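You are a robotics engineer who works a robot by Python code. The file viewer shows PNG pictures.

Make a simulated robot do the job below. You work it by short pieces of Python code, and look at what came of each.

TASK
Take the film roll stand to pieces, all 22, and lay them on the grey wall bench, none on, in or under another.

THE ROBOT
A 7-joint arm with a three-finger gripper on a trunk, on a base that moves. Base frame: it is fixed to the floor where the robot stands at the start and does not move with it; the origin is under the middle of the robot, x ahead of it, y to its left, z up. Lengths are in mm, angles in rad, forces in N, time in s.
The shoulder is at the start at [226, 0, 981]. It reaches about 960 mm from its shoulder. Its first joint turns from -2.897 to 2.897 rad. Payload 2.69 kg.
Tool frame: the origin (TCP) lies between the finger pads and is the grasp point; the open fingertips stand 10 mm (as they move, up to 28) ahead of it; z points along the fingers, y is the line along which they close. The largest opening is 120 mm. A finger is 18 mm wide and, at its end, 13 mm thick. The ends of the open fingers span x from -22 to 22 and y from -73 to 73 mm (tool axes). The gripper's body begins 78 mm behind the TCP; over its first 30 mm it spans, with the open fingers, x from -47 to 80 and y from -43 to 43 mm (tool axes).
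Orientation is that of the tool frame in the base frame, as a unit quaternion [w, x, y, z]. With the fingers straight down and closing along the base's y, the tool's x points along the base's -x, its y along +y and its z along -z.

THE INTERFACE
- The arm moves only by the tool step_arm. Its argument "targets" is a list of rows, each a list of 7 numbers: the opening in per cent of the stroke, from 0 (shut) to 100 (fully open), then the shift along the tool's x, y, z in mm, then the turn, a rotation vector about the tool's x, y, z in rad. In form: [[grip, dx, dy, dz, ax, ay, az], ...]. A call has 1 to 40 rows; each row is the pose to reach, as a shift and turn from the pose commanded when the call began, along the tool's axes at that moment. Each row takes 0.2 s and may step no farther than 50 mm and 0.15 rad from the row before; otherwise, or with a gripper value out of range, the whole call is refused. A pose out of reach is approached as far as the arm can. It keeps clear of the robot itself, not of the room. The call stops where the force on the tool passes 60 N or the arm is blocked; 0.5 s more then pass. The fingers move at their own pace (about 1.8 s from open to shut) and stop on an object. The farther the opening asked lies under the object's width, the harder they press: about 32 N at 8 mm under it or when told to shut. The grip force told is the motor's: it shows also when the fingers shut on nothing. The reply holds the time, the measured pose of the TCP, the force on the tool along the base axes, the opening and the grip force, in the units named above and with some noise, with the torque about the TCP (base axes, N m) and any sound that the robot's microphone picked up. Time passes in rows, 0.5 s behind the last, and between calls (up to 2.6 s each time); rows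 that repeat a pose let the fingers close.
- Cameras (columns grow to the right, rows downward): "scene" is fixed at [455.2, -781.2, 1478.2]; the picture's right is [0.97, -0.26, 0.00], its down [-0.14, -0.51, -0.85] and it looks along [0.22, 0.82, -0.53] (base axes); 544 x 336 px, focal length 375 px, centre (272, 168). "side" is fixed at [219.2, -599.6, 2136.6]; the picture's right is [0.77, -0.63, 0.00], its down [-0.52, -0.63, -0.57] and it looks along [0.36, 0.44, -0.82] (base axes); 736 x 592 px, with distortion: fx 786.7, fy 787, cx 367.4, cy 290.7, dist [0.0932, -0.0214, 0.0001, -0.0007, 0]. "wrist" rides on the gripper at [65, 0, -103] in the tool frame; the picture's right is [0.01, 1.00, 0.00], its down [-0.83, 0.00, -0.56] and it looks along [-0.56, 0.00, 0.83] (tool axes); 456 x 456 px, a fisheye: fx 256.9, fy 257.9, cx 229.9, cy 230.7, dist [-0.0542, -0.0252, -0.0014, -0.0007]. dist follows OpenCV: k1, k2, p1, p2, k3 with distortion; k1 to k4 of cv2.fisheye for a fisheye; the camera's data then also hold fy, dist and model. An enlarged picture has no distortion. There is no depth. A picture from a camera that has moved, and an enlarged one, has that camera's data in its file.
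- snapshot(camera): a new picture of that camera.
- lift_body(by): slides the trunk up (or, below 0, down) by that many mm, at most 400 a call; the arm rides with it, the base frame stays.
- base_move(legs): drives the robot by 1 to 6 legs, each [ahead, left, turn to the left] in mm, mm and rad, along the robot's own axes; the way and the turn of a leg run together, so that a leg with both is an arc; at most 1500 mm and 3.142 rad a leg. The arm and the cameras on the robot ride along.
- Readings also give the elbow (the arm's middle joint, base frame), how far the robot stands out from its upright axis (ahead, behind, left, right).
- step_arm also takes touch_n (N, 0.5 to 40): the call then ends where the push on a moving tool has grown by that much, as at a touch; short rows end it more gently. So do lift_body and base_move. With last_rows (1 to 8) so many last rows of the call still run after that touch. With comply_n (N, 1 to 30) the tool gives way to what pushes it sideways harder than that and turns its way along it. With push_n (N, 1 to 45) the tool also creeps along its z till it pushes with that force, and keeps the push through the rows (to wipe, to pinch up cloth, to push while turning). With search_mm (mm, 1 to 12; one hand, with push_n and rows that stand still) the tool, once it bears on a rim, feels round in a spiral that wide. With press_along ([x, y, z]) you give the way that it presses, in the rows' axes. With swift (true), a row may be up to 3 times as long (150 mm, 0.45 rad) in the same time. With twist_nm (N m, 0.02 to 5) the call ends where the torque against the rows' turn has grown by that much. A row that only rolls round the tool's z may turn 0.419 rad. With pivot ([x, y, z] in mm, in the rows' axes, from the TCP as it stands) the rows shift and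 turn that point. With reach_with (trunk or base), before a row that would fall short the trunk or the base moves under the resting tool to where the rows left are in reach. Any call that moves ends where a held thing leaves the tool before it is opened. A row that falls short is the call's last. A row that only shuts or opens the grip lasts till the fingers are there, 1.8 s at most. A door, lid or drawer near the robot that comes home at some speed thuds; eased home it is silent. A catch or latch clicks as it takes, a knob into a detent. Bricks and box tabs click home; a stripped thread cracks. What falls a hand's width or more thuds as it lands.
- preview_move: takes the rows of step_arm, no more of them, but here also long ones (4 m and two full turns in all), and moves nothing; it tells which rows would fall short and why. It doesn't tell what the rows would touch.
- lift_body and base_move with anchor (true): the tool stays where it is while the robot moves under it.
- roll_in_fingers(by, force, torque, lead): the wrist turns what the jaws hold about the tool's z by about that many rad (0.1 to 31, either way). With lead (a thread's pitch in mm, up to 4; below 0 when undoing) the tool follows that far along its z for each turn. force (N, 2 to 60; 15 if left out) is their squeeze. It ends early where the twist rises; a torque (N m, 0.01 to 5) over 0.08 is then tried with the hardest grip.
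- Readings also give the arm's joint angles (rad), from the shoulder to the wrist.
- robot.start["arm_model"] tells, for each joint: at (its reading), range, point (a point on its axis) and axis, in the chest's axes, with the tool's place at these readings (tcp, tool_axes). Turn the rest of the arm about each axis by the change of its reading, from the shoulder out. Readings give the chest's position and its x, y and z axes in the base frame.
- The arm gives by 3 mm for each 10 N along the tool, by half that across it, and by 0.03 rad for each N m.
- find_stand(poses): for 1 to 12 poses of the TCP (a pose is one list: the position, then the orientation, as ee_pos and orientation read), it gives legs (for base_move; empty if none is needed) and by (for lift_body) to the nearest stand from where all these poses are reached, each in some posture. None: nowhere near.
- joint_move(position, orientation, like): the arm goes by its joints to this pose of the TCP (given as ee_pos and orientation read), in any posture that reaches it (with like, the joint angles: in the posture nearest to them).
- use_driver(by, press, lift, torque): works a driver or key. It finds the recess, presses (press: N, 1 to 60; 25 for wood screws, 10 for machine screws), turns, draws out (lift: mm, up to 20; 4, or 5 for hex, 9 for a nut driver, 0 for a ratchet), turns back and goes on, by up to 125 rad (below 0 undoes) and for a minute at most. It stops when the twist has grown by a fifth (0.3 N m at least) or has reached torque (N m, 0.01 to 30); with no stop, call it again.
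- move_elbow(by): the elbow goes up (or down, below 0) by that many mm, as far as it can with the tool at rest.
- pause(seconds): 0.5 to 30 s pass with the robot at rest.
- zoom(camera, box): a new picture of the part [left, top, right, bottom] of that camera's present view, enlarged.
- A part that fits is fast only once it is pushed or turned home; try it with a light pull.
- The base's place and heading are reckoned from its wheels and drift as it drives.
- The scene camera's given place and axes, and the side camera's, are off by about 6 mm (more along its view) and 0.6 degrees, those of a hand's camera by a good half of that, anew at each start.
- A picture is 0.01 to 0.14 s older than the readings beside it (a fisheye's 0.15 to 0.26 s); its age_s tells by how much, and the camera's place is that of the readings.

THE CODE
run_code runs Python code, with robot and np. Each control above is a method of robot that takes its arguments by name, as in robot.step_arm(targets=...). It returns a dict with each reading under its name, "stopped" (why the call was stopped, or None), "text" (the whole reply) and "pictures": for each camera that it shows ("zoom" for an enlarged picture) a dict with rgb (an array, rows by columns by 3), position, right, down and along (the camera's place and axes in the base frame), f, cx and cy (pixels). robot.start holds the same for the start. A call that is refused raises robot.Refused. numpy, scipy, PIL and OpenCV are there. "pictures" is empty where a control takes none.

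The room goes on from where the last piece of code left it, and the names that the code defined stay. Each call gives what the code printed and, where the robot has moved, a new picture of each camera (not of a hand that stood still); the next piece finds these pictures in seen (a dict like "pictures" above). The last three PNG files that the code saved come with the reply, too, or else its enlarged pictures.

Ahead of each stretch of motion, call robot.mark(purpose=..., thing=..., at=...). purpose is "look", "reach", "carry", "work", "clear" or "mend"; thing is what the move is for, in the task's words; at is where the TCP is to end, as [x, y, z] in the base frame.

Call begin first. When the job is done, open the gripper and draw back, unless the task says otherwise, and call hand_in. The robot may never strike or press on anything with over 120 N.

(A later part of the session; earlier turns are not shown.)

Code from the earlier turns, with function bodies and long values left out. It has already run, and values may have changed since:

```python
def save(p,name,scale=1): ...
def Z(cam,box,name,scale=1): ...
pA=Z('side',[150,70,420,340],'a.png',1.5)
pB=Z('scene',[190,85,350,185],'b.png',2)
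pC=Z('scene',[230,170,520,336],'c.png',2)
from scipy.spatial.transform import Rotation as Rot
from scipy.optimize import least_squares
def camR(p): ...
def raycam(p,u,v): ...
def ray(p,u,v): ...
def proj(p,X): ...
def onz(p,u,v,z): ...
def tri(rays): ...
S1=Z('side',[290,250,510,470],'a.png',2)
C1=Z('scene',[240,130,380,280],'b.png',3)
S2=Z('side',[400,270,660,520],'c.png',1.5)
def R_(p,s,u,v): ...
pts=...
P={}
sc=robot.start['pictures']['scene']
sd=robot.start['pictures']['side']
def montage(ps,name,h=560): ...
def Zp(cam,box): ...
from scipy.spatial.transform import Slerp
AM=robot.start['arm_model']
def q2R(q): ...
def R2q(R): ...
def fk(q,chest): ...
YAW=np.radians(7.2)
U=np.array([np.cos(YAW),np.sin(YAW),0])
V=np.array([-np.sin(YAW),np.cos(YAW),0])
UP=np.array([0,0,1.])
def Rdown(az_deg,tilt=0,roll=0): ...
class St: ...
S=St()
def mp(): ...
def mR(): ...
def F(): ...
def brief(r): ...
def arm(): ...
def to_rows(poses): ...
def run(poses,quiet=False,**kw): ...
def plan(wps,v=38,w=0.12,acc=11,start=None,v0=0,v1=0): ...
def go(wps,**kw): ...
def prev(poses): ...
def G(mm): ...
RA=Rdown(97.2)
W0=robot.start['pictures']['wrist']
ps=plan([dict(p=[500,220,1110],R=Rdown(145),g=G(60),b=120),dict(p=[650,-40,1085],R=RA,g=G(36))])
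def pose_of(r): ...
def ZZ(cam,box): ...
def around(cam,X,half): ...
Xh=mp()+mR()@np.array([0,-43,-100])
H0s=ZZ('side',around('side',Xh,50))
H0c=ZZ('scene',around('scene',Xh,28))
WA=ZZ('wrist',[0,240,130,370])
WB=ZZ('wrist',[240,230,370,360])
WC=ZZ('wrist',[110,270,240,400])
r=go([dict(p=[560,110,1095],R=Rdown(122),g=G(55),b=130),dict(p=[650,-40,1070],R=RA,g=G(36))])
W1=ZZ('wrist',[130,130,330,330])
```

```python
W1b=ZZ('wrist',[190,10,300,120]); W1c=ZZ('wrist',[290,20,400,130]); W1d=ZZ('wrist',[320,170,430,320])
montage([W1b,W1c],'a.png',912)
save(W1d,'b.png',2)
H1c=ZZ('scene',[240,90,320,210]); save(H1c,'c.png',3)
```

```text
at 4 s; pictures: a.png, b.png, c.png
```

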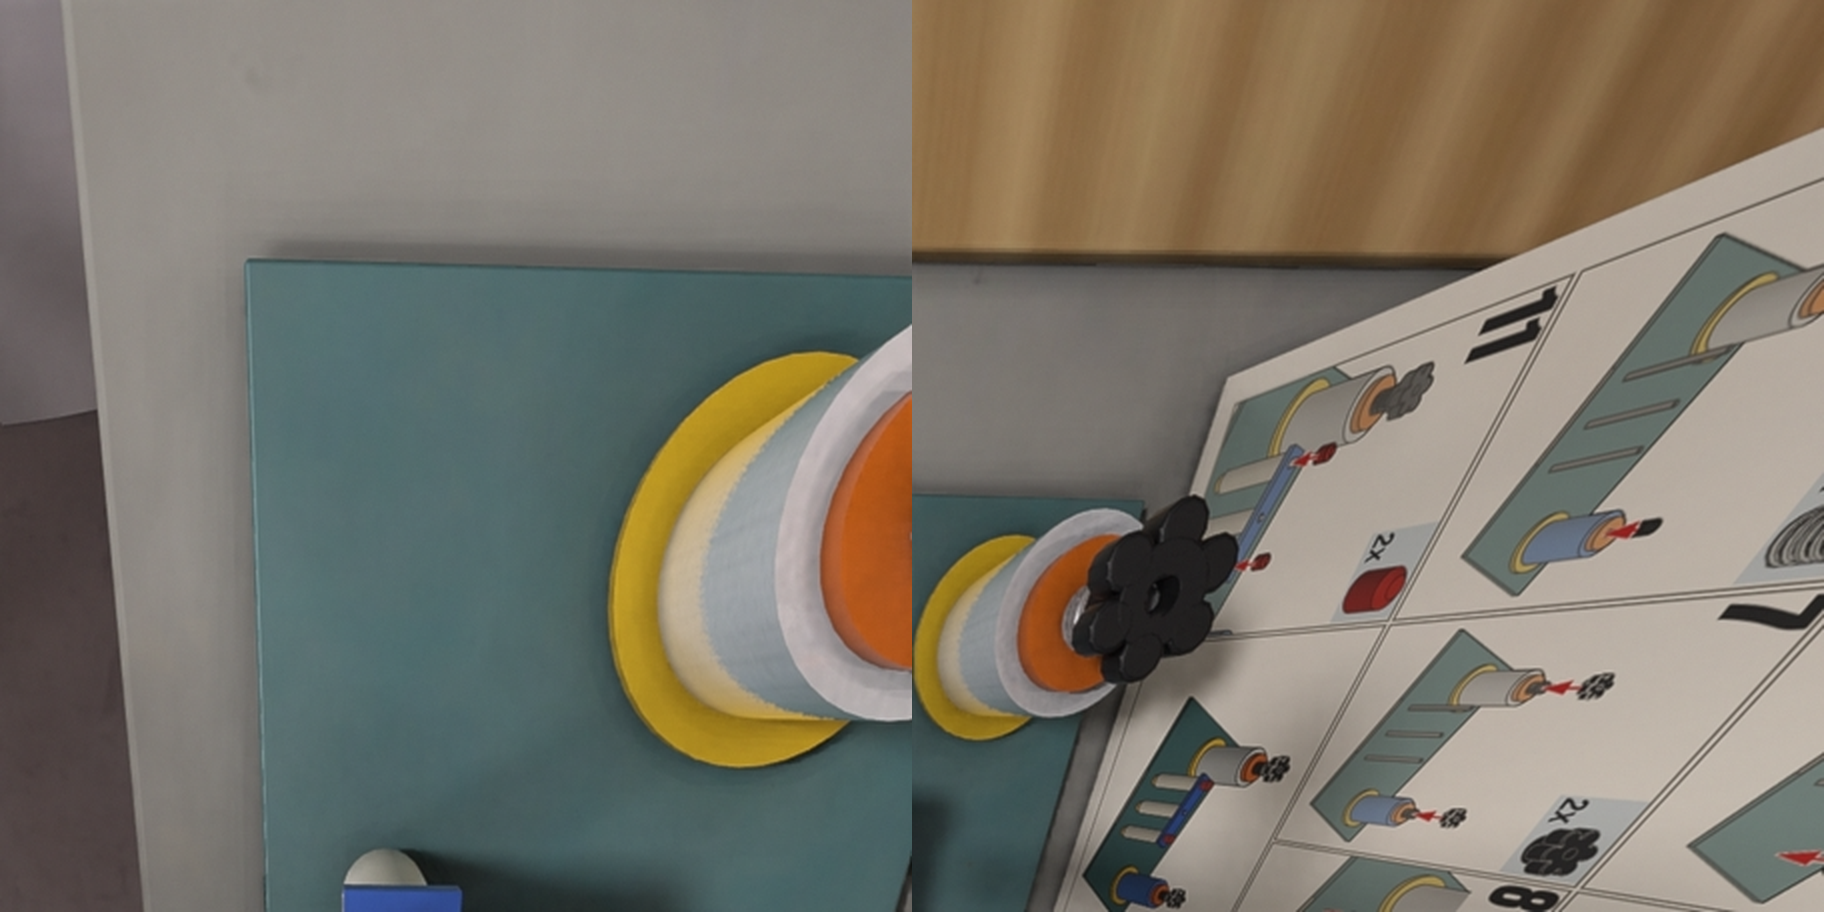

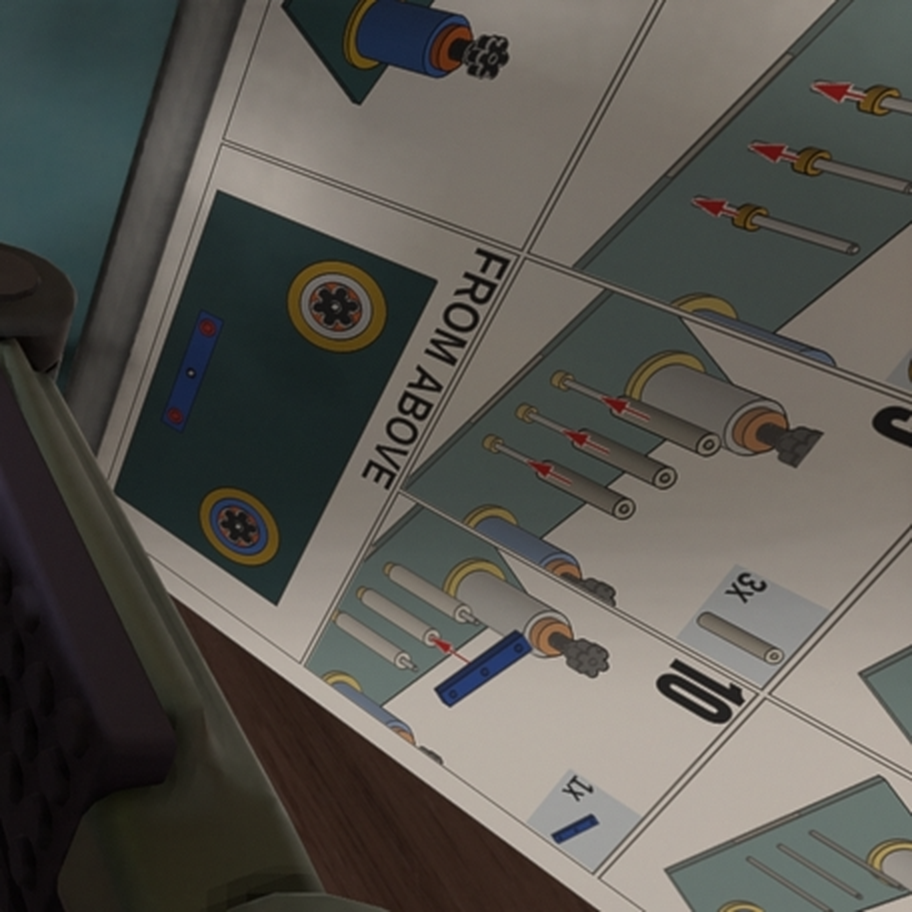

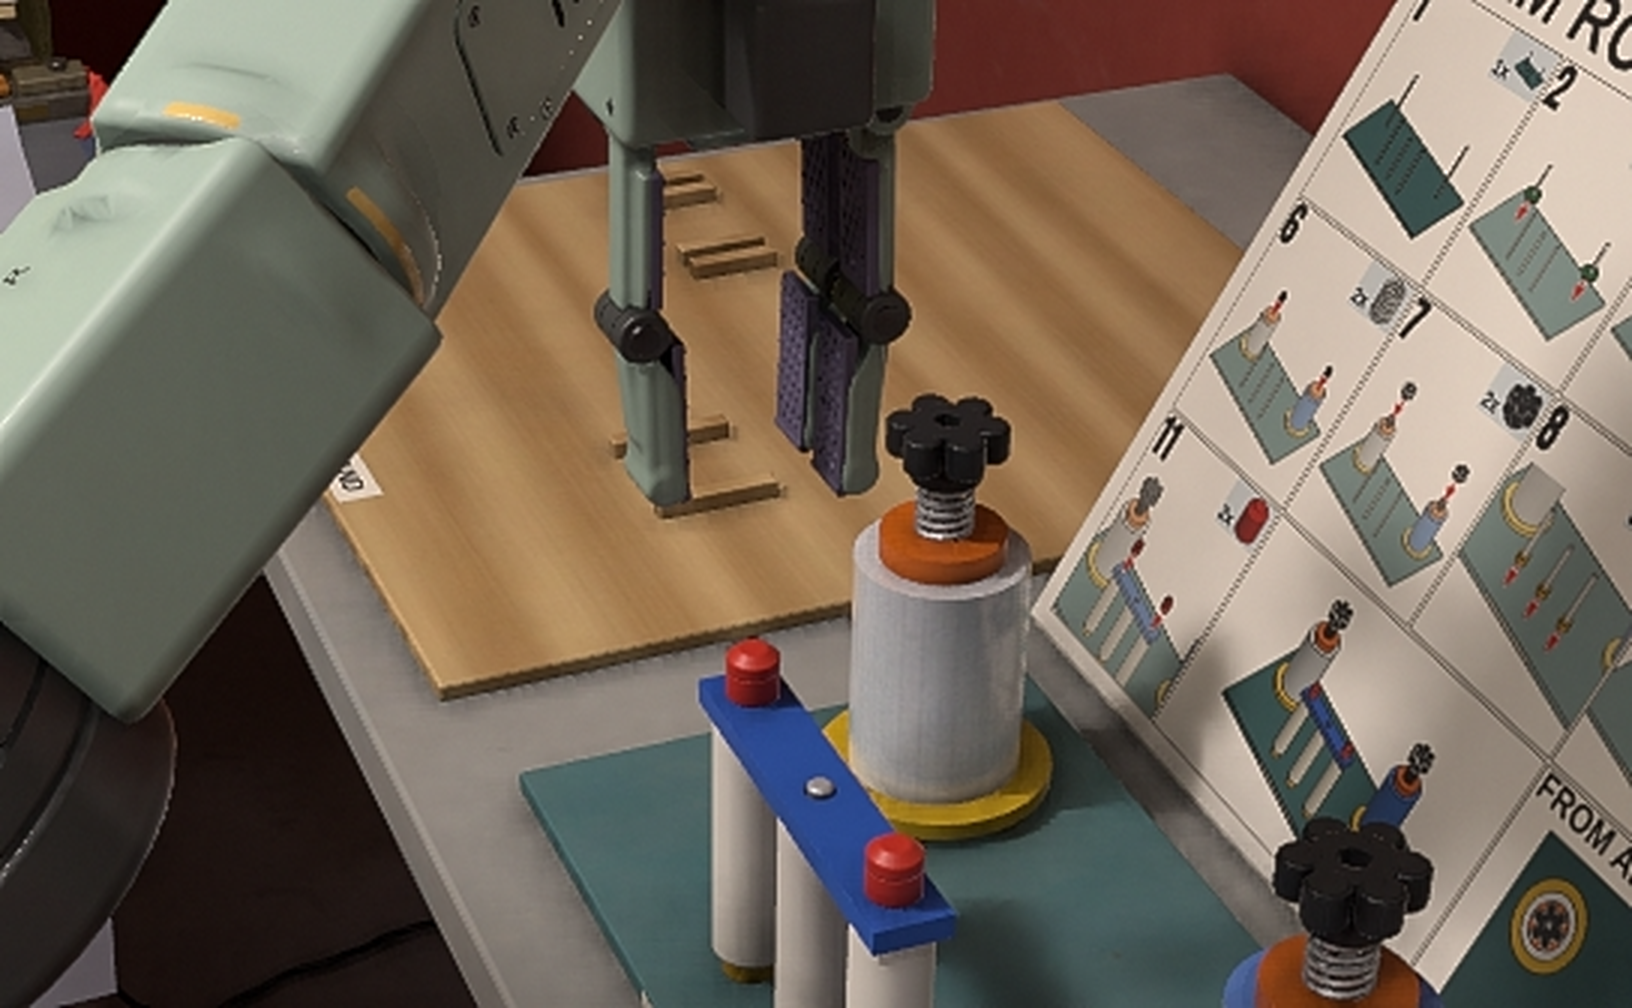

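```python
for p in (WA,W1):
    tp,tR=p['tool']; print(tR.T@(p['position']-tp), tR.T@p['right'],tR.T@p['down'],tR.T@p['along'])
for p,c in ((S1,'side'),(S2,'side'),(pA,'side'),(C1,'scene'),(pB,'scene'),(pC,'scene')): p['cam']=c
OBS=[]
def ob(p,s,name,u,v,sig=1.5,ox=0): OBS.append((p,name,(u-ox+.5)/s,(v+.5)/s,sig/s))
for k,(a,b) in pts.items(): ob(S1,2,k,*a,sig=2); ob(C1,3,k,*b,sig=2.5)
ob(S2,1.5,'bench_nr',270,838,4); ob(pC,2,'bench_nr',234,563,4)
ob(S2,1.5,'bench_fr',948,118,4); ob(pC,2,'bench_fr',1046,291,4)
ob(pA,1.5,'bench_fl',673,54,3); ob(pB,2,'bench_fl',939,93,3)
ob(pA,1.5,'board_fl',585,129); ob(pB,2,'board_fl',803,114)
ob(S2,1.5,'foot_fr',744,210); ob(pC,2,'foot_fr',836,291)
for k,u,v in [('capL',502,53),('capR',487,497),('pinM',491,280),('plate_nr',382,582),('speck',303,471),('bar_b',440,509),('bar_c',530,509)]: ob(W1,2,k,u,v)
ob(W1,2,'bench_nr',301,678,4)
ob(W1b,2,'plate_nl',248,262); ob(W1b,2,'bar_a',344,887,2.5)
ob(W1c,2,'knobL',1162,594,2,ox=912); ob(W1c,2,'plate_fl',1144,502,2,ox=912); ob(W1c,2,'sheet_bl',1226,378,2,ox=912); ob(H1c,3,'sheet_bl',1033,610,3)
for k,u,v in [('above_tl',437,281),('above_tr',276,604),('above_br',116,494),('above_bl',217,190)]: ob(W1d,2,k,u,v)
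ob(S1,2,'above_bl',1060,470,2)
ob(WC,1.5,'board_nr',728,131,2.5,ox=684); ob(WB,1.5,'board_nl',1754,210,3,ox=1368)
ob(WA,1.5,'plate_nr',167,118,2); ob(WA,1.5,'pinM',222,218,2)
S3=ZZ('side',[120,160,330,330]); save(S3,'a.png',2)
# hand marks
for k,a,b in [('T:s+b',(351,310),(1253,125)),('T:s-b',(479,242),(1401,115)),('T:s+f',(398,402),(1282,271)),('T:s-f',(522,335),(1427,260))]:
    ob(H0s,672/589,k,*a); ob(H0c,2,k,*b,ox=839)
ob(W1,2,'T:k1+',92,502,3); ob(W1,2,'T:k2+',795,378,3); ob(H1c,3,'T:k1-',644,336,2); ob(H1c,3,'T:k2-',886,315,2)
for k,u,v in [('T:t1:9',298,286),('T:t1:-9',307,404),('T:t2:22',578,194),('T:t2:4',571,322),('T:t2:-4',565,372),('T:t2:-22',559,474)]: ob(W1,2,k,u,v,4)
ob(H1c,3,'T:t2:22',777,421,4); ob(H1c,3,'T:t2:-22',838,495,4); ob(H1c,3,'T:t1:-9',691,500,4)
P['plate_fl']=P['plate_nl']+184*U; P['sheet_bl']=P['sheet_br']+403*V; P['above_bl']=P['above_br']+124*V; P['board_nl']=P['board_nr']+375*V
def corr(p,c6):
    q=dict(p); R0=camR(p); R1=Rot.from_rotvec(c6[3:]).as_matrix()@R0
    q['position']=np.array(p['position'],float)+R0.T@c6[:3]; q['right'],q['down'],q['along']=R1; return q
def toolpt(n,h):
    sx,sy,sz1,sz2,ka,ky,kz,zt=h
    if n[0]=='s': return np.array([sx if n[1]=='+' else -sx,sy,sz1 if n[2]=='b' else sz2])
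    if n[0]=='k':
        s=1 if n[2]=='+' else -1
        return np.array([s*ka,-ky,kz]) if n[1]=='1' else np.array([s*(ka+13),ky,kz])
    if n[0]=='t': return np.array([float(n.split(':')[1]),-18.1 if n[1]=='1' else 18.1,zt])
LEVEL=[['plate_nl','plate_nr','plate_fr','plate_fl'],['capL','capR'],['knobL','knobR'],['bar_a','bar_b','bar_c'],['board_nr','board_fl','board_nl'],['above_tl','above_tr'],['above_bl','above_br']]
CAL={}
def adjust(extra=None,show=True):
    names=sorted({o[1] for o in OBS if not o[1].startswith('T:')})
    x0=np.r_[np.zeros(18),[17,-44,-125,-88,11.5,27,-17,27],np.concatenate([P[n] for n in names])]
    def unpack(x): return {'side':x[0:6],'scene':x[6:12],'wrist':x[12:18]},x[18:26],{n:x[26+3*i:29+3*i] for i,n in enumerate(names)}
    def res(x):
        C,h,Q=unpack(x); out=[]; cache={}
        for p,n,u,v,sg in OBS:
            if id(p) not in cache: cache[id(p)]=corr(p,C[p['cam']])
            X=p['tool'][0]+p['tool'][1]@toolpt(n[2:],h) if n.startswith('T:') else Q[n]
            q=cache[id(p)]; c=np.array([q['right'],q['down'],q['along']])@(X-q['position'])
            s2=np.hypot(sg,0.3*q['f']/np.linalg.norm(c)) if (p['cam']=='wrist')!=n.startswith('T:') else sg
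            out+=[(c[0]/c[2]*q['f']+q['cx']-u)/s2,(c[1]/c[2]*q['f']+q['cy']-v)/s2]
        for k,(a,b) in {'side':(6,.0105),'scene':(6,.0105),'wrist':(3.5,.006)}.items(): out+=list(C[k][:3]/a)+list(C[k][3:]/b)
        for g in LEVEL:
            for n in g[1:]: out.append((Q[n][2]-Q[g[0]][2])/.3)
        out.append((h[1]+44)/1.5); out.append((h[7]-27)/1.5)
        if extra: out+=extra(Q,C,h)
        return np.array(out)
    s=least_squares(res,x0,loss='soft_l1',x_scale='jac'); C,h,Q=unpack(s.x); CAL.update(C); P.update(Q); CAL['h']=h
    cov=np.linalg.inv(s.jac.T@s.jac); sdv=np.sqrt(np.diag(cov))
    if show:
        for k in C: print(k,C[k][:3],np.degrees(C[k][3:]))
        print('hand',h,sdv[18:26])
        for i,n in enumerate(names): print(n,Q[n],sdv[26+3*i:29+3*i])
        rr=res(s.x)[:2*len(OBS)].reshape(-1,2); print('rms',np.sqrt((rr**2).mean()))
        for o,e in zip(OBS,rr):
            if np.abs(e).max()>2: print('  big',o[0]['cam'],o[1],e)
adjust()
```

```text
[  63.7   -0.1 -101.5] [0. 1. 0.] [-0.83  0.   -0.56] [-0.56  0.    0.83]
[  64.98    0.27 -102.13] [ 0.01  1.   -0.  ] [-0.83  0.   -0.56] [-0.56  0.    0.83]
side [ 1.01 -1.91 -0.42] [-0.09  0.38 -0.07]
scene [ 0.15  4.78 21.58] [0.55 0.01 0.07]
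wrist [ 1.57 -1.52  0.82] [-0.15 -0.06 -0.34]
hand [  17.01  -42.19 -130.4   -94.48   10.66   30.91  -25.04   26.39] [0.17 1.78 2.19 2.22 0.77 0.41 1.78 1.5 ]
above_bl [850.65 -94.06 855.14] [1.04 0.99 2.18]
above_br [ 866.79 -222.35  855.13] [1.   1.24 2.17]
above_tl [884.95 -90.48 913.32] [1.02 0.95 1.98]
above_tr [ 899.93 -218.31  913.26] [0.99 1.21 1.98]
bar_a [645.15  -3.82 951.67] [0.55 0.73 1.72]
bar_b [ 660.7  -134.16  951.73] [0.49 0.75 1.72]
bar_c [ 683.94 -131.28  951.71] [0.58 0.77 1.72]
bench_fl [1089.23  654.47  838.71] [4.5  7.13 5.21]
bench_fr [1191.41 -254.14  835.46] [6.59 4.02 7.5 ]
bench_nr [ 618.55 -319.85  837.2 ] [1.5  1.73 2.81]
board_fl [984.79 622.68 847.47] [2.31 2.76 1.98]
board_nl [540.13 561.36 847.44] [2.18 1.53 1.97]
board_nr [593.26 170.04 847.44] [0.83 0.94 1.95]
capL [658.1  -16.06 966.96] [0.44 0.52 1.73]
capR [ 670.41 -118.68  966.89] [0.48 0.73 1.72]
foot_fr [1053.69 -224.73  841.38] [2.51 2.07 3.52]
knobL [744.06  66.91 989.37] [0.84 0.8  1.95]
knobR [ 772.56 -181.13  989.38] [0.93 1.18 1.96]
pinM [664.31 -67.46 953.7 ] [0.49 0.61 1.77]
plate_fl [797.77 128.09 848.7 ] [1.44 1.27 2.  ]
plate_fr [ 837.46 -227.01  848.68] [1.09 1.3  1.99]
plate_nl [609.7  106.71 848.7 ] [0.65 0.92 1.98]
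plate_nr [ 650.76 -249.1   848.76] [0.74 1.06 1.97]
sheet_bl [813.92 167.24 847.36] [1.69 1.9  3.05]
sheet_br [ 866.41 -246.59  841.56] [1.62 1.69 3.12]
speck [ 616.34 -204.16  840.96] [0.84 0.93 2.06]
rms 0.40805359061544916
at 4 s; pictures: a.png
```

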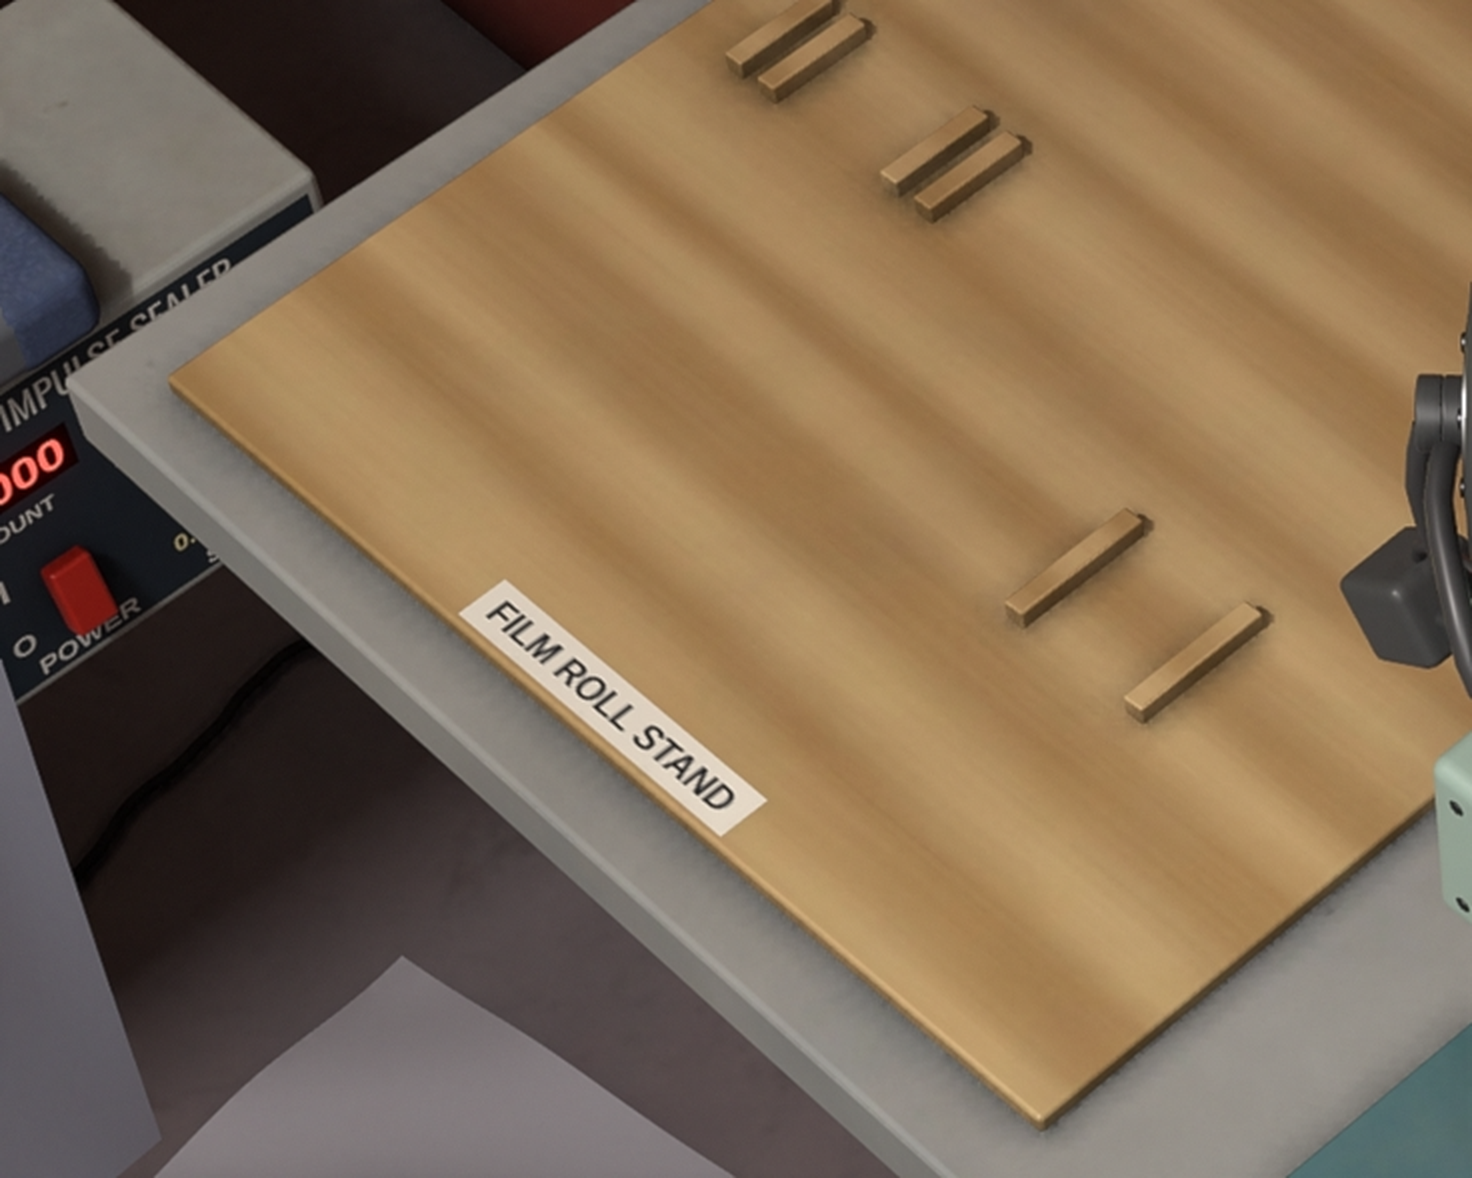

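```python
ob(S3,2,'board_nl',169,378,2); ob(S3,2,'board_nr',1043,1118,2)
for k,a,b in [('lab_nl',(458,613),(1327,80)),('lab_fl',(505,579),(1330,108)),('lab_nr',(720,837),(1043,107)),('lab_fr',(768,800),(1053,135))]:
    ob(S3,2,k,*a); ob(WC,1.5,k,*b,ox=684); P[k]=onz(S3,a[0]/2,a[1]/2,848)
LEVEL[4]+=['lab_nl','lab_fl','lab_nr','lab_fr']
import inspect
def ex(Q,C,h): return []
adjust(show=False)
for k in ('capL','capR','pinM','bar_a','knobL','knobR','plate_nl','plate_nr','board_nr','board_nl','board_fl','speck'): print(k,P[k])
print(CAL)
d=P['plate_nl']-P['plate_nr']; print(np.degrees(np.arctan2(-d[0],d[1]))); d=P['capL']-P['capR']; print(np.degrees(np.arctan2(-d[0],d[1])))
YAW=np.radians(6.7); U=np.array([np.cos(YAW),np.sin(YAW),0]); V=np.array([-np.sin(YAW),np.cos(YAW),0]); RA=Rdown(96.7)
c=P['capL']
r=go([dict(p=[c[0],c[1],1015],R=RA,g=G(32),b=25,v=25),dict(p=[c[0],c[1],984],v=14)],acc=7); arm()
W2=ZZ('wrist',[165,155,295,285]); H2c=ZZ('scene',[250,140,305,195]); montage([W2,H2c],'a.png',672)
tp,tR=W2['tool']; print(tR.T@(W2['position']-tp))
```

```text
capL [658.16 -16.13 967.12]
capR [ 670.52 -118.63  967.07]
pinM [664.42 -67.51 953.84]
bar_a [645.24  -3.97 951.89]
knobL [744.01  66.83 989.33]
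knobR [ 772.86 -180.61  989.34]
plate_nl [609.88 106.26 848.86]
plate_nr [ 651.11 -249.2   848.93]
board_nr [593.27 168.66 848.97]
board_nl [540.66 561.68 848.96]
board_fl [982.79 617.93 849.  ]
speck [ 616.68 -204.35  841.27]
{'side': array([-3.52, -5.16,  1.15,  0.  ,  0.  ,  0.  ]), 'scene': array([ 0.03,  3.9 , 21.88,  0.01, -0.  ,  0.  ]), 'wrist': array([ 1.5 , -1.76,  0.83, -0.  , -0.  , -0.01]), 'h': array([  16.98,  -43.55, -129.95,  -94.04,   10.84,   30.84,  -25.15,   26.4 ])}
6.616632142841655
6.878421243962855
t 6.4 pos [658.8, -13.7, 983.7] cmd [658.2 -16.1 984. ] F [0.5, 0.1, 0.3] T [-0.02, -0.03, -0.03] w 32.5 gf 0.1 | stopped: None
    ["joints allow a turn about the tool's z of: [3.84, -2.269]"]
q [1.026, 1.888, -1.173, 1.84, -1.147, 1.845, -0.754] elbow [429.2, -273.4, 1105.1] chest [125.7, 0.7, 981.1] dR [-0.15 -0.17 -0.27]
[  63.44    0.51 -102.39]
at 6 s; pictures: scene, wrist, side, a.png
```

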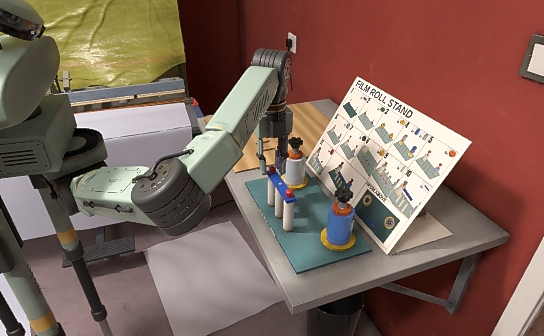

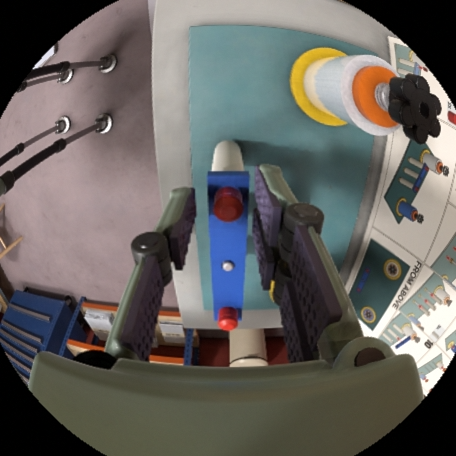

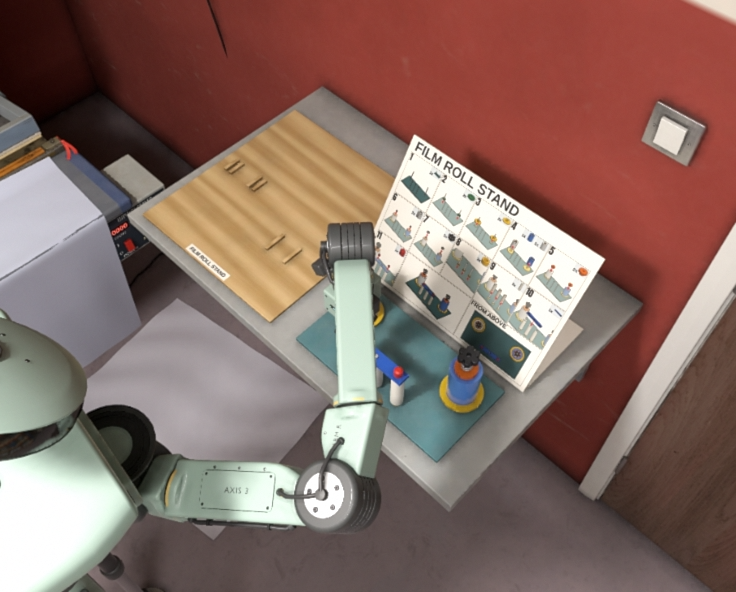

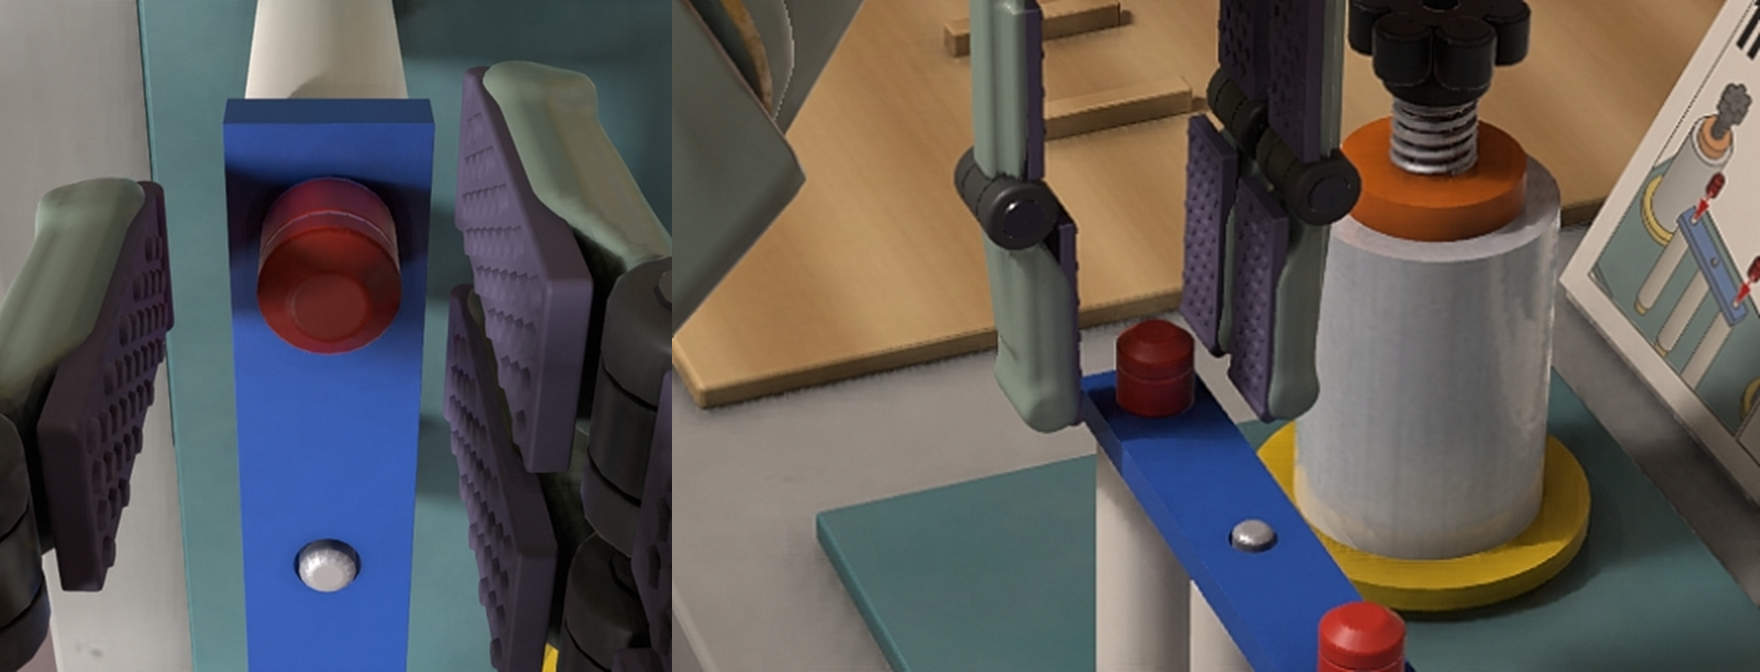

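```python
for i in range(3):
    p=robot.snapshot(camera='wrist')['pictures']['wrist']; print(p['position'],np.array(p['right']).tolist(),np.array(p['along']).tolist())
print(W2['position'],S.r['orientation'],S.r['pictures'].keys() , S.r['pictures']['wrist']['position'] if 'wrist' in S.r['pictures'] else None)
print(fk(S.r['joint angles'],np.array(S.r['chest position']))[0], S.r['robot x, y, heading'])
s=672/456
for k,u,v in [('capL',328,304),('pinM',329,568),('bar_a',224,124),('bar_d',435,124)]: ob(W2,s,k,u,v)
P['bar_d']=P['bar_a']+23*U; LEVEL[3].append('bar_d')
ob(W1b,2,'bar_d',462,889,2.5)
adjust()
cw=corr(W2,CAL['wrist'])
tp,tR=W2['tool']
print('cap in tool',tR.T@(P['capL']-tp))
for n,u,v in [('t1+9',160,183),('t1-9',172,328),('t2 22',465,68),('t2 4',456,226),('t2 -4',451,288),('t2 -22',444,405)]:
    o,d=ray(cw,u/s,v/s); o=tR.T@(o-tp); d=tR.T@d; print(n,o+d*(26.4-o[2])/d[2])
```

```text
[ 651.3   49.6 1085.9] [0.9922, 0.1246, 0.0029] [0.0718, -0.552, -0.8307]
[ 651.3   49.6 1085.9] [0.9922, 0.1246, 0.0029] [0.0718, -0.552, -0.8307]
[ 651.3   49.6 1085.9] [0.9922, 0.1246, 0.0029] [0.0718, -0.552, -0.8307]
[ 651.3   49.6 1085.9] [0.002, 0.663, 0.749, 0.0] dict_keys([]) None
[657.58 -14.28 982.91] [0.1, -1.0, -0.0]
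side [-5.66 -4.38 -1.1 ] [0.01 0.08 0.08]
scene [-1.2   3.95 19.47] [ 0.63 -0.12  0.21]
wrist [ 1.07 -1.67  0.66] [-0.13 -0.29 -0.45]
hand [  17.01  -42.89 -129.12  -93.11   10.75   30.97  -24.93   26.61] [0.16 1.45 2.02 2.04 0.71 0.38 1.69 1.42]
above_bl [852.54 -94.37 854.65] [1.07 0.98 2.09]
above_br [ 868.78 -223.    854.66] [1.04 1.27 2.08]
above_tl [886.64 -90.7  913.29] [1.06 0.95 1.88]
above_tr [ 901.72 -218.83  913.26] [1.05 1.24 1.88]
bar_a [646.73  -3.17 950.87] [0.76 0.51 1.65]
bar_b [ 661.44 -134.42  950.98] [0.52 0.79 1.66]
bar_c [ 684.81 -131.47  950.96] [0.54 0.81 1.66]
bar_d [671.18  -0.21 950.85] [0.49 0.52 1.67]
bench_fl [1089.65  650.98  839.4 ] [4.41 6.9  5.14]
bench_fr [1194.44 -255.1   835.92] [6.63 4.03 7.45]
bench_nr [ 619.74 -320.56  836.19] [1.47 1.72 2.72]
board_fl [985.36 619.51 847.76] [2.18 2.33 1.78]
board_nl [541.68 562.8  847.7 ] [1.22 1.03 1.78]
board_nr [594.22 168.98 847.73] [0.78 0.82 1.75]
capL [659.29 -15.98 966.34] [0.66 0.47 1.63]
capR [ 671.11 -118.87  966.32] [0.51 0.7  1.63]
foot_fr [1056.22 -225.52  841.44] [2.56 2.11 3.45]
knobL [745.14  67.39 988.48] [0.85 0.78 1.9 ]
knobR [ 774.03 -180.77  988.49] [0.96 1.17 1.9 ]
lab_fl [580.06 429.1  847.77] [1.03 0.82 1.77]
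lab_fr [595.81 310.22 847.79] [0.89 0.72 1.76]
lab_nl [562.4  427.12 847.78] [0.99 0.73 1.77]
lab_nr [577.76 308.24 847.73] [0.85 0.67 1.76]
pinM [666.02 -66.95 951.68] [0.72 0.69 1.67]
plate_fl [799.69 129.11 847.25] [1.45 1.09 1.96]
plate_fr [ 839.79 -227.22  847.24] [1.11 1.35 1.96]
plate_nl [610.5  107.17 847.25] [0.67 0.74 1.94]
plate_nr [ 652.08 -249.61  847.31] [0.78 1.11 1.93]
sheet_bl [816.23 168.8  845.38] [1.67 1.73 2.98]
sheet_br [ 868.45 -247.26  841.06] [1.65 1.72 3.06]
speck [ 617.53 -204.66  839.87] [0.87 0.92 1.97]
rms 0.8112169369835901
  big side bar_a [-0.18 -2.99]
  big wrist capL [2.03 0.08]
  big wrist pinM [ 2.85 -2.41]
  big wrist board_nr [-2.19  1.34]
  big wrist capL [-5.06 -0.13]
  big wrist pinM [-3.58  0.66]
  big wrist bar_a [-3.28  0.54]
  big wrist bar_d [ 2.87 -0.33]
cap in tool [-2.27  0.17 17.37]
t1+9 [  7.97 -16.55  26.4 ]
t1-9 [-10.51 -16.57  26.4 ]
t2 22 [20.78 16.26 26.4 ]
t2 4 [ 2.61 16.29 26.4 ]
t2 -4 [-5.32 16.13 26.4 ]
t2 -22 [-21.69  16.1   26.4 ]
at 6 s; pictures: none, as the robot has not moved
```

```python
MOUNT_R=np.array([[0.0047,1,0],[-0.8318,0.0039,-0.555],[-0.555,0.0026,0.8318]]); U_,_,V_=np.linalg.svd(MOUNT_R); MOUNT_R=U_@V_
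MOUNT_P=np.array([64.6,0,-102.6])
ST={}
def station(p):
    key=tuple(np.round(p['tool'][0],1))
    return key
WID={tuple(np.round(WA['tool'][0],1)):120.1,tuple(np.round(W1['tool'][0],1)):36.1,tuple(np.round(W2['tool'][0],1)):32.3}
def kin(w,h):
    # knuckle y and the advance of the tips at opening w
    L,y0,ko=h[4],h[5],h[6]; ky=w/2+ko; adv=np.sqrt(L*L-(ky-y0)**2)-np.sqrt(L*L-(60+ko-y0)**2); return ky,adv
def toolpt(n,h,w):
    sx,sy,sz1,sz2,L,y0,ko,ka,kz,tz=h; ky,adv=kin(w,h)
    if n[0]=='s': return np.array([sx if n[1]=='+' else -sx,sy,sz1 if n[2]=='b' else sz2])
    if n[0]=='k':
        s=1 if n[2]=='+' else -1
        return np.array([s*ka,-ky,kz+adv]) if n[1]=='1' else np.array([s*(ka+13),ky,kz+adv])
    if n[0]=='t': return np.array([float(n.split(':')[1]),-w/2 if n[1]=='1' else w/2,tz+adv])
def wristcam(p,tp,tR,c6=None):
    c6=CAL['wrist'] if c6 is None else c6
    q=dict(p); R1=Rot.from_rotvec(c6[3:]).as_matrix()@MOUNT_R@tR.T
    q['position']=tp+tR@(MOUNT_P+c6[:3]); q['right'],q['down'],q['along']=R1; return q
def adjust(show=True,extra=None):
    names=sorted({o[1] for o in OBS if not o[1].startswith('T:')})
    keys=[]; pri={}
    for o in OBS:
        p=o[0]
        if p['cam']=='wrist' or o[1].startswith('T:'):
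            k=station(p)
            if k not in keys: keys.append(k); pri[k]={'ee':p['tool']}
            if p['cam']=='wrist':
                tR=camR(p).T@MOUNT_R; pri[k]['cam']=(p['position']-tR@MOUNT_P,tR)
    nk=len(keys); h0=CAL.get('h10',np.array([17,-43,-129,-93,60,31,12.8,10.8,-41.5,10.]))
    x0=np.r_[CAL['side'],CAL['scene'],CAL.get('w6',np.zeros(6)),h0,np.zeros(6*nk),np.concatenate([P[n] for n in names])]; o2=28+6*nk
    def unpack(x):
        T={}
        for i,k in enumerate(keys):
            tp,tR=pri[k].get('cam',pri[k]['ee']); d=x[28+6*i:34+6*i]; T[k]=(tp+d[:3],Rot.from_rotvec(d[3:]).as_matrix()@tR,d)
        return {'side':x[0:6],'scene':x[6:12],'wrist':x[12:18]},x[18:28],T,{n:x[o2+3*i:o2+3+3*i] for i,n in enumerate(names)}
    def res(x):
        C,h,T,Q=unpack(x); out=[]; cache={}
        for p,n,u,v,sg in OBS:
            if id(p) not in cache:
                q=wristcam(p,*T[station(p)][:2],C['wrist']) if p['cam']=='wrist' else corr(p,C[p['cam']])
                cache[id(p)]=(np.array([q['right'],q['down'],q['along']]),q['position'])
            if n.startswith('T:'): k=station(p); X=T[k][0]+T[k][1]@toolpt(n[2:],h,WID[k])
            else: X=Q[n]
            Rc,o=cache[id(p)]; c=Rc@(X-o)
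            out+=[(c[0]/c[2]*p['f']+p['cx']-u)/sg,(c[1]/c[2]*p['f']+p['cy']-v)/sg]
        for k,(a,b) in {'side':([6,6,15],.0105),'scene':([6,6,15],.0105),'wrist':([3.5,3.5,3.5],.006)}.items(): out+=list(C[k][:3]/a)+list(C[k][3:]/b)
        for k in keys:
            out+=list(T[k][2][:3]/.8)+list(T[k][2][3:]/.002)+list((T[k][0]-pri[k]['ee'][0])/.8)
        for g in LEVEL:
            for n in g[1:]: out.append((Q[n][2]-Q[g[0]][2])/.2)
        out+=[(h[1]+43)/1.,(h[9]-10)/.7,(h[4]-60)/10,(h[5]-31)/6]
        if extra: out+=extra(Q)
        return np.array(out)
    s=least_squares(res,x0,loss='soft_l1',x_scale='jac'); C,h,T,Q=unpack(s.x); CAL.update(C); CAL['w6']=C['wrist']; P.update(Q); CAL['h10']=h; ST.update(T)
    sdv=np.sqrt(np.diag(np.linalg.inv(s.jac.T@s.jac)))
    if show:
        for i,k in enumerate(C): print(k,C[k][:3],np.degrees(C[k][3:]),sdv[6*i:6*i+3])
        print('hand',h,sdv[18:28]); print('tip',[(w,round(h[9]+kin(w,h)[1],1)) for w in (0,16,24,40,58,80,100)])
        for k in keys: print('station',k,T[k][0],T[k][2][:3],np.degrees(T[k][2][3:]))
        for i,n in enumerate(names): print(n,Q[n],sdv[o2+3*i:o2+3+3*i])
        rr=res(s.x)[:2*len(OBS)].reshape(-1,2); print('rms',np.sqrt((rr**2).mean()))
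        for o,e in zip(OBS,rr):
            if np.abs(e).max()>2: print('  big',o[0]['cam'],o[1],e)
s=672/456
for n,u,v in [('T:t1:9',162,181),('T:t1:-9',173,329),('T:t2:22',464,66),('T:t2:4',456,227),('T:t2:-4',450,286),('T:t2:-22',443,407)]: ob(W2,s,n,u,v,4)
ob(H2c,2,'T:k1-',1024,212,2,ox=672); ob(H2c,2,'T:k2-',1329,187,2,ox=672); ob(H2c,2,'capL',1155,329,2,ox=672)
ob(H2c,2,'T:t2:22',1182,315,4,ox=672); ob(H2c,2,'T:t2:-22',1267,423,4,ox=672); ob(H2c,2,'T:t1:-9',1081,424,4,ox=672)
W0['cam']='wrist'; W0['tool']=WA['tool']
# open fingers at the start, from the fisheye picture (made pinhole point by point)
def ob_fish(p,name,u,v,sig):
    d=raycam(p,u,v); q=p.setdefault('pin',dict(p,f=257.,fy=257.,cx=0.,cy=0.,model=None)); OBS.append((q,name,257*d[0]/d[2],257*d[1]/d[2],sig/d[2]**1.5))
for n,u,v,sg in [('T:k1+',114,665,2),('T:k2+',1041,598,2),('T:t1:9',274,515,3),('T:t1:-9',293,586,3),('T:t2:22',867,455,3),('T:t2:4',847,530,3),('T:t2:-4',838,566,3),('T:t2:-22',822,626,3)]: ob_fish(W0,n,(u+.5)/2.5,(v+.5)/2.5,sg/2.5)
adjust()
tp,tR,_=ST[station(W2)]; print('cap in tool',tR.T@(P['capL']-tp))
```

```text
side [-1.1  -1.74  5.42] [-0.12  0.29  0.23] [3.41 3.71 3.55]
scene [ 1.24  5.36 26.7 ] [0.54 0.01 0.41] [2.18 2.16 3.24]
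wrist [1.08 1.52 2.61] [-0.1  -0.28 -0.3 ] [0.42 0.35 0.88]
hand [  16.96  -42.74 -126.74  -90.89   60.4    30.85   13.01    9.54  -40.71    9.86] [0.13 0.93 1.78 1.76 8.18 3.33 0.25 0.54 0.94 0.71]
tip [(0, np.float64(24.3)), (16, np.float64(26.2)), (24, np.float64(26.7)), (40, np.float64(27.0)), (58, np.float64(26.0)), (80, np.float64(22.8)), (100, np.float64(17.7))]
station (np.float64(648.9), np.float64(-40.1), np.float64(1069.3)) [ 649.96  -39.52 1068.73] [ 0.72  0.3  -0.18] [ 0.04 -0.05  0.05]
station (np.float64(353.4), np.float64(410.6), np.float64(1000.1)) [353.94 410.68 999.78] [-0.36  0.18  0.78] [-0.04  0.01 -0.02]
station (np.float64(658.8), np.float64(-13.7), np.float64(983.7)) [657.84 -15.08 983.81] [-1.53 -0.39  0.39] [-0.07  0.02 -0.01]
above_bl [852.06 -92.49 855.71] [1.43 1.11 1.62]
above_br [ 868.63 -220.28  855.71] [1.52 1.4  1.62]
above_tl [886.02 -88.78 913.84] [1.43 1.1  1.43]
above_tr [ 901.37 -216.05  913.81] [1.52 1.39 1.43]
bar_a [646.66  -2.92 951.12] [0.79 0.62 1.18]
bar_b [ 662.51 -133.17  951.16] [0.95 0.93 1.18]
bar_c [ 685.8  -130.21  951.16] [1.01 0.95 1.18]
bar_d [670.08  -0.08 951.13] [0.82 0.64 1.2 ]
bench_fl [1086.87  653.11  839.76] [4.37 7.01 4.98]
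bench_fr [1191.97 -251.05  837.91] [6.77 4.07 7.28]
bench_nr [ 621.61 -318.31  836.96] [1.82 1.91 2.44]
board_fl [983.25 621.75 847.56] [2.23 2.5  1.36]
board_nl [540.86 563.06 847.53] [1.3  1.23 1.37]
board_nr [594.65 169.8  847.55] [0.94 0.86 1.35]
capL [659.68 -15.36 967.01] [0.79 0.63 1.16]
capR [ 671.99 -117.43  966.91] [0.93 0.95 1.17]
foot_fr [1054.72 -222.16  843.08] [2.89 2.19 3.19]
knobL [744.86  67.74 988.73] [1.1  0.85 1.55]
knobR [ 774.17 -179.08  988.74] [1.32 1.32 1.55]
lab_fl [579.62 429.59 847.56] [1.09 0.92 1.36]
lab_fr [595.75 310.83 847.59] [0.99 0.8  1.35]
lab_nl [562.05 427.61 847.57] [1.06 0.86 1.36]
lab_nr [577.76 308.82 847.55] [0.96 0.76 1.35]
pinM [666.07 -66.17 952.07] [0.86 0.81 1.2 ]
plate_fl [799.04 129.07 848.28] [1.67 1.26 1.5 ]
plate_fr [ 839.85 -224.63  848.28] [1.6  1.47 1.5 ]
plate_nl [611.24 106.85 848.28] [0.91 0.88 1.49]
plate_nr [ 653.38 -247.75  848.31] [1.21 1.26 1.48]
sheet_bl [815.01 168.29 846.93] [1.78 1.83 2.6 ]
sheet_br [ 868.26 -244.55  842.43] [2.02 1.81 2.78]
speck [ 618.92 -203.03  840.57] [1.25 1.12 1.57]
rms 0.68391360065775
  big side bar_a [-0.35 -2.1 ]
  big wrist pinM [ 0.96 -2.64]
  big scene capL [-0.09  3.29]
  big wrist T:k2+ [ 3.5  -0.52]
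cap in tool [-0.44  1.75 16.81]
at 6 s; pictures: none, as the robot has not moved
```

```python
def tip(w): return CAL['h10'][9]+kin(w,CAL['h10'])[1]
p=S.p+S.R@np.array([-0.4,1.75,4.0])
r=run([((S.p+p)/2,S.R,G(28)),(p,S.R,G(23)),(p,S.R,G(6)),(p,S.R,G(6)),(p,S.R,G(6))]); print(r['text'])
W3=ZZ('wrist',[165,155,295,285]); H3c=ZZ('scene',[250,140,305,195]); montage([W3,H3c],'a.png',672)
```

```text
t 8.0 pos [659.5, -16.6, 979.5] cmd [659.9 -16.3 980. ] F [-2.6, -0.2, 0.8] T [-0.02, 0.1, 0.02] w 14.7 gf 23.9 | stopped: None
    ['mean force: [-2.2, -0.81, 0.17]', "joints allow a turn about the tool's z of: [3.84, -2.269]"]
clock: 8.0
ee_pos: [659.5, -16.6, 979.5]
orientation: [0.0, 0.663, 0.749, -0.002]
wrist_force: [-2.6, -0.2, 0.8]
mean force: [-2.2, -0.81, 0.17]
torque: [-0.02, 0.1, 0.02]
gripper_width: 14.7
gripper_force: 23.9
joint angles: [1.023, 1.883, -1.182, 1.838, -1.152, 1.843, -0.757]
elbow: [428.5, -273.2, 1106.3]
joints allow a turn about the tool's z of: [3.84, -2.269]
trunk travel left (down, up): [-558.0, 55.0]
robot x, y, heading: [0.1, -1.0, -0.0]
stands out: [711.0, 306.0, 306.0, 340.0]
chest position: [125.6, 0.7, 981.1]
chest axes: [[1.0, 0.0, 0.0001], [0.0, 1.0, 0.0001], [-0.0001, -0.0001, 1.0]]
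at 8 s; pictures: scene, wrist, side, a.png
```

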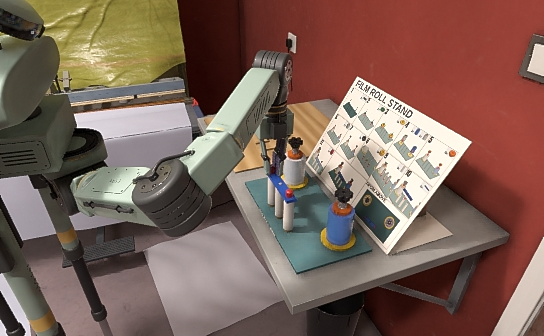

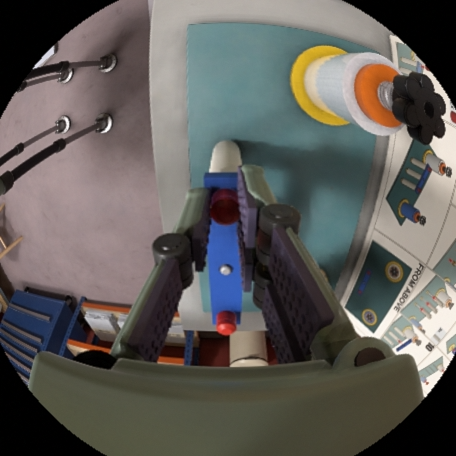

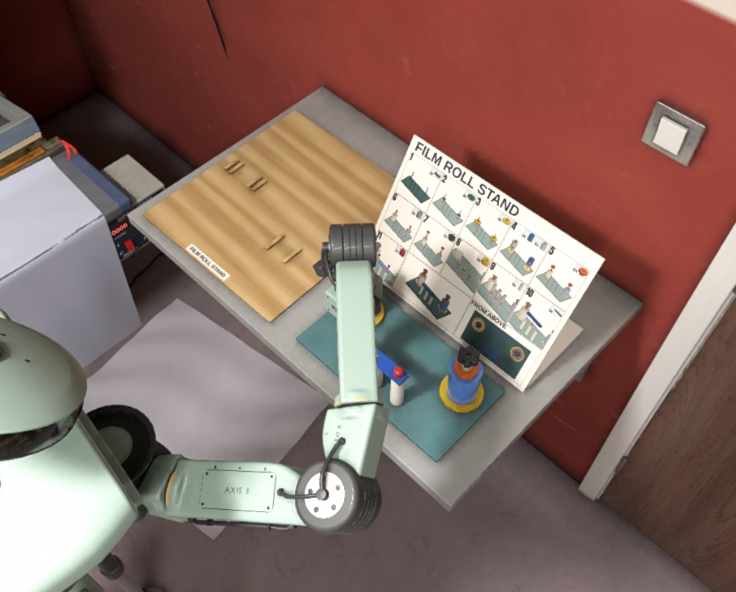

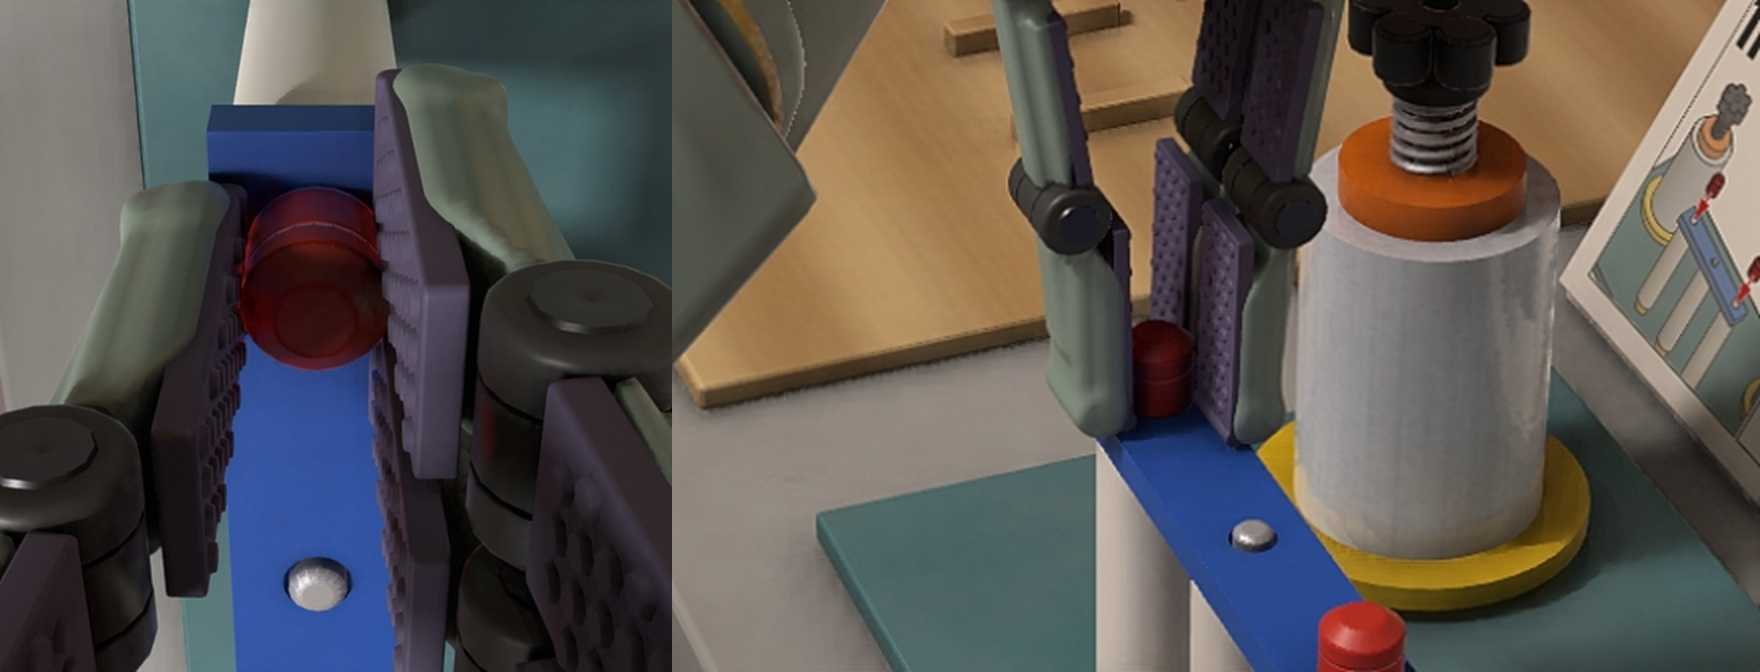

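```python
robot.mark(purpose='work',thing='left red cap: pull it off its pin',at=[659.6,-16.4,998])
p0=S.p+np.array([-0.3,-0.1,0])
r=run([(p0+UP*d,S.R,G(3)) for d in (1.5,3.5,6,9,12,15,18)],touch_n=24)
H=ZZ('scene',[235,140,315,230]); W=ZZ('wrist',[165,155,295,285]); montage([W,H],'a.png',672)
```

```text
t 9.7 pos [660.0, -15.2, 998.6] cmd [659.6 -16.4 998. ] F [-0.6, -0.5, -0.6] T [0.0, 0.0, 0.01] w 14.7 gf 23.6 | stopped: None
    ["joints allow a turn about the tool's z of: [3.84, -2.269]", 'heard: pop']
at 10 s; pictures: scene, wrist, side, a.png
```

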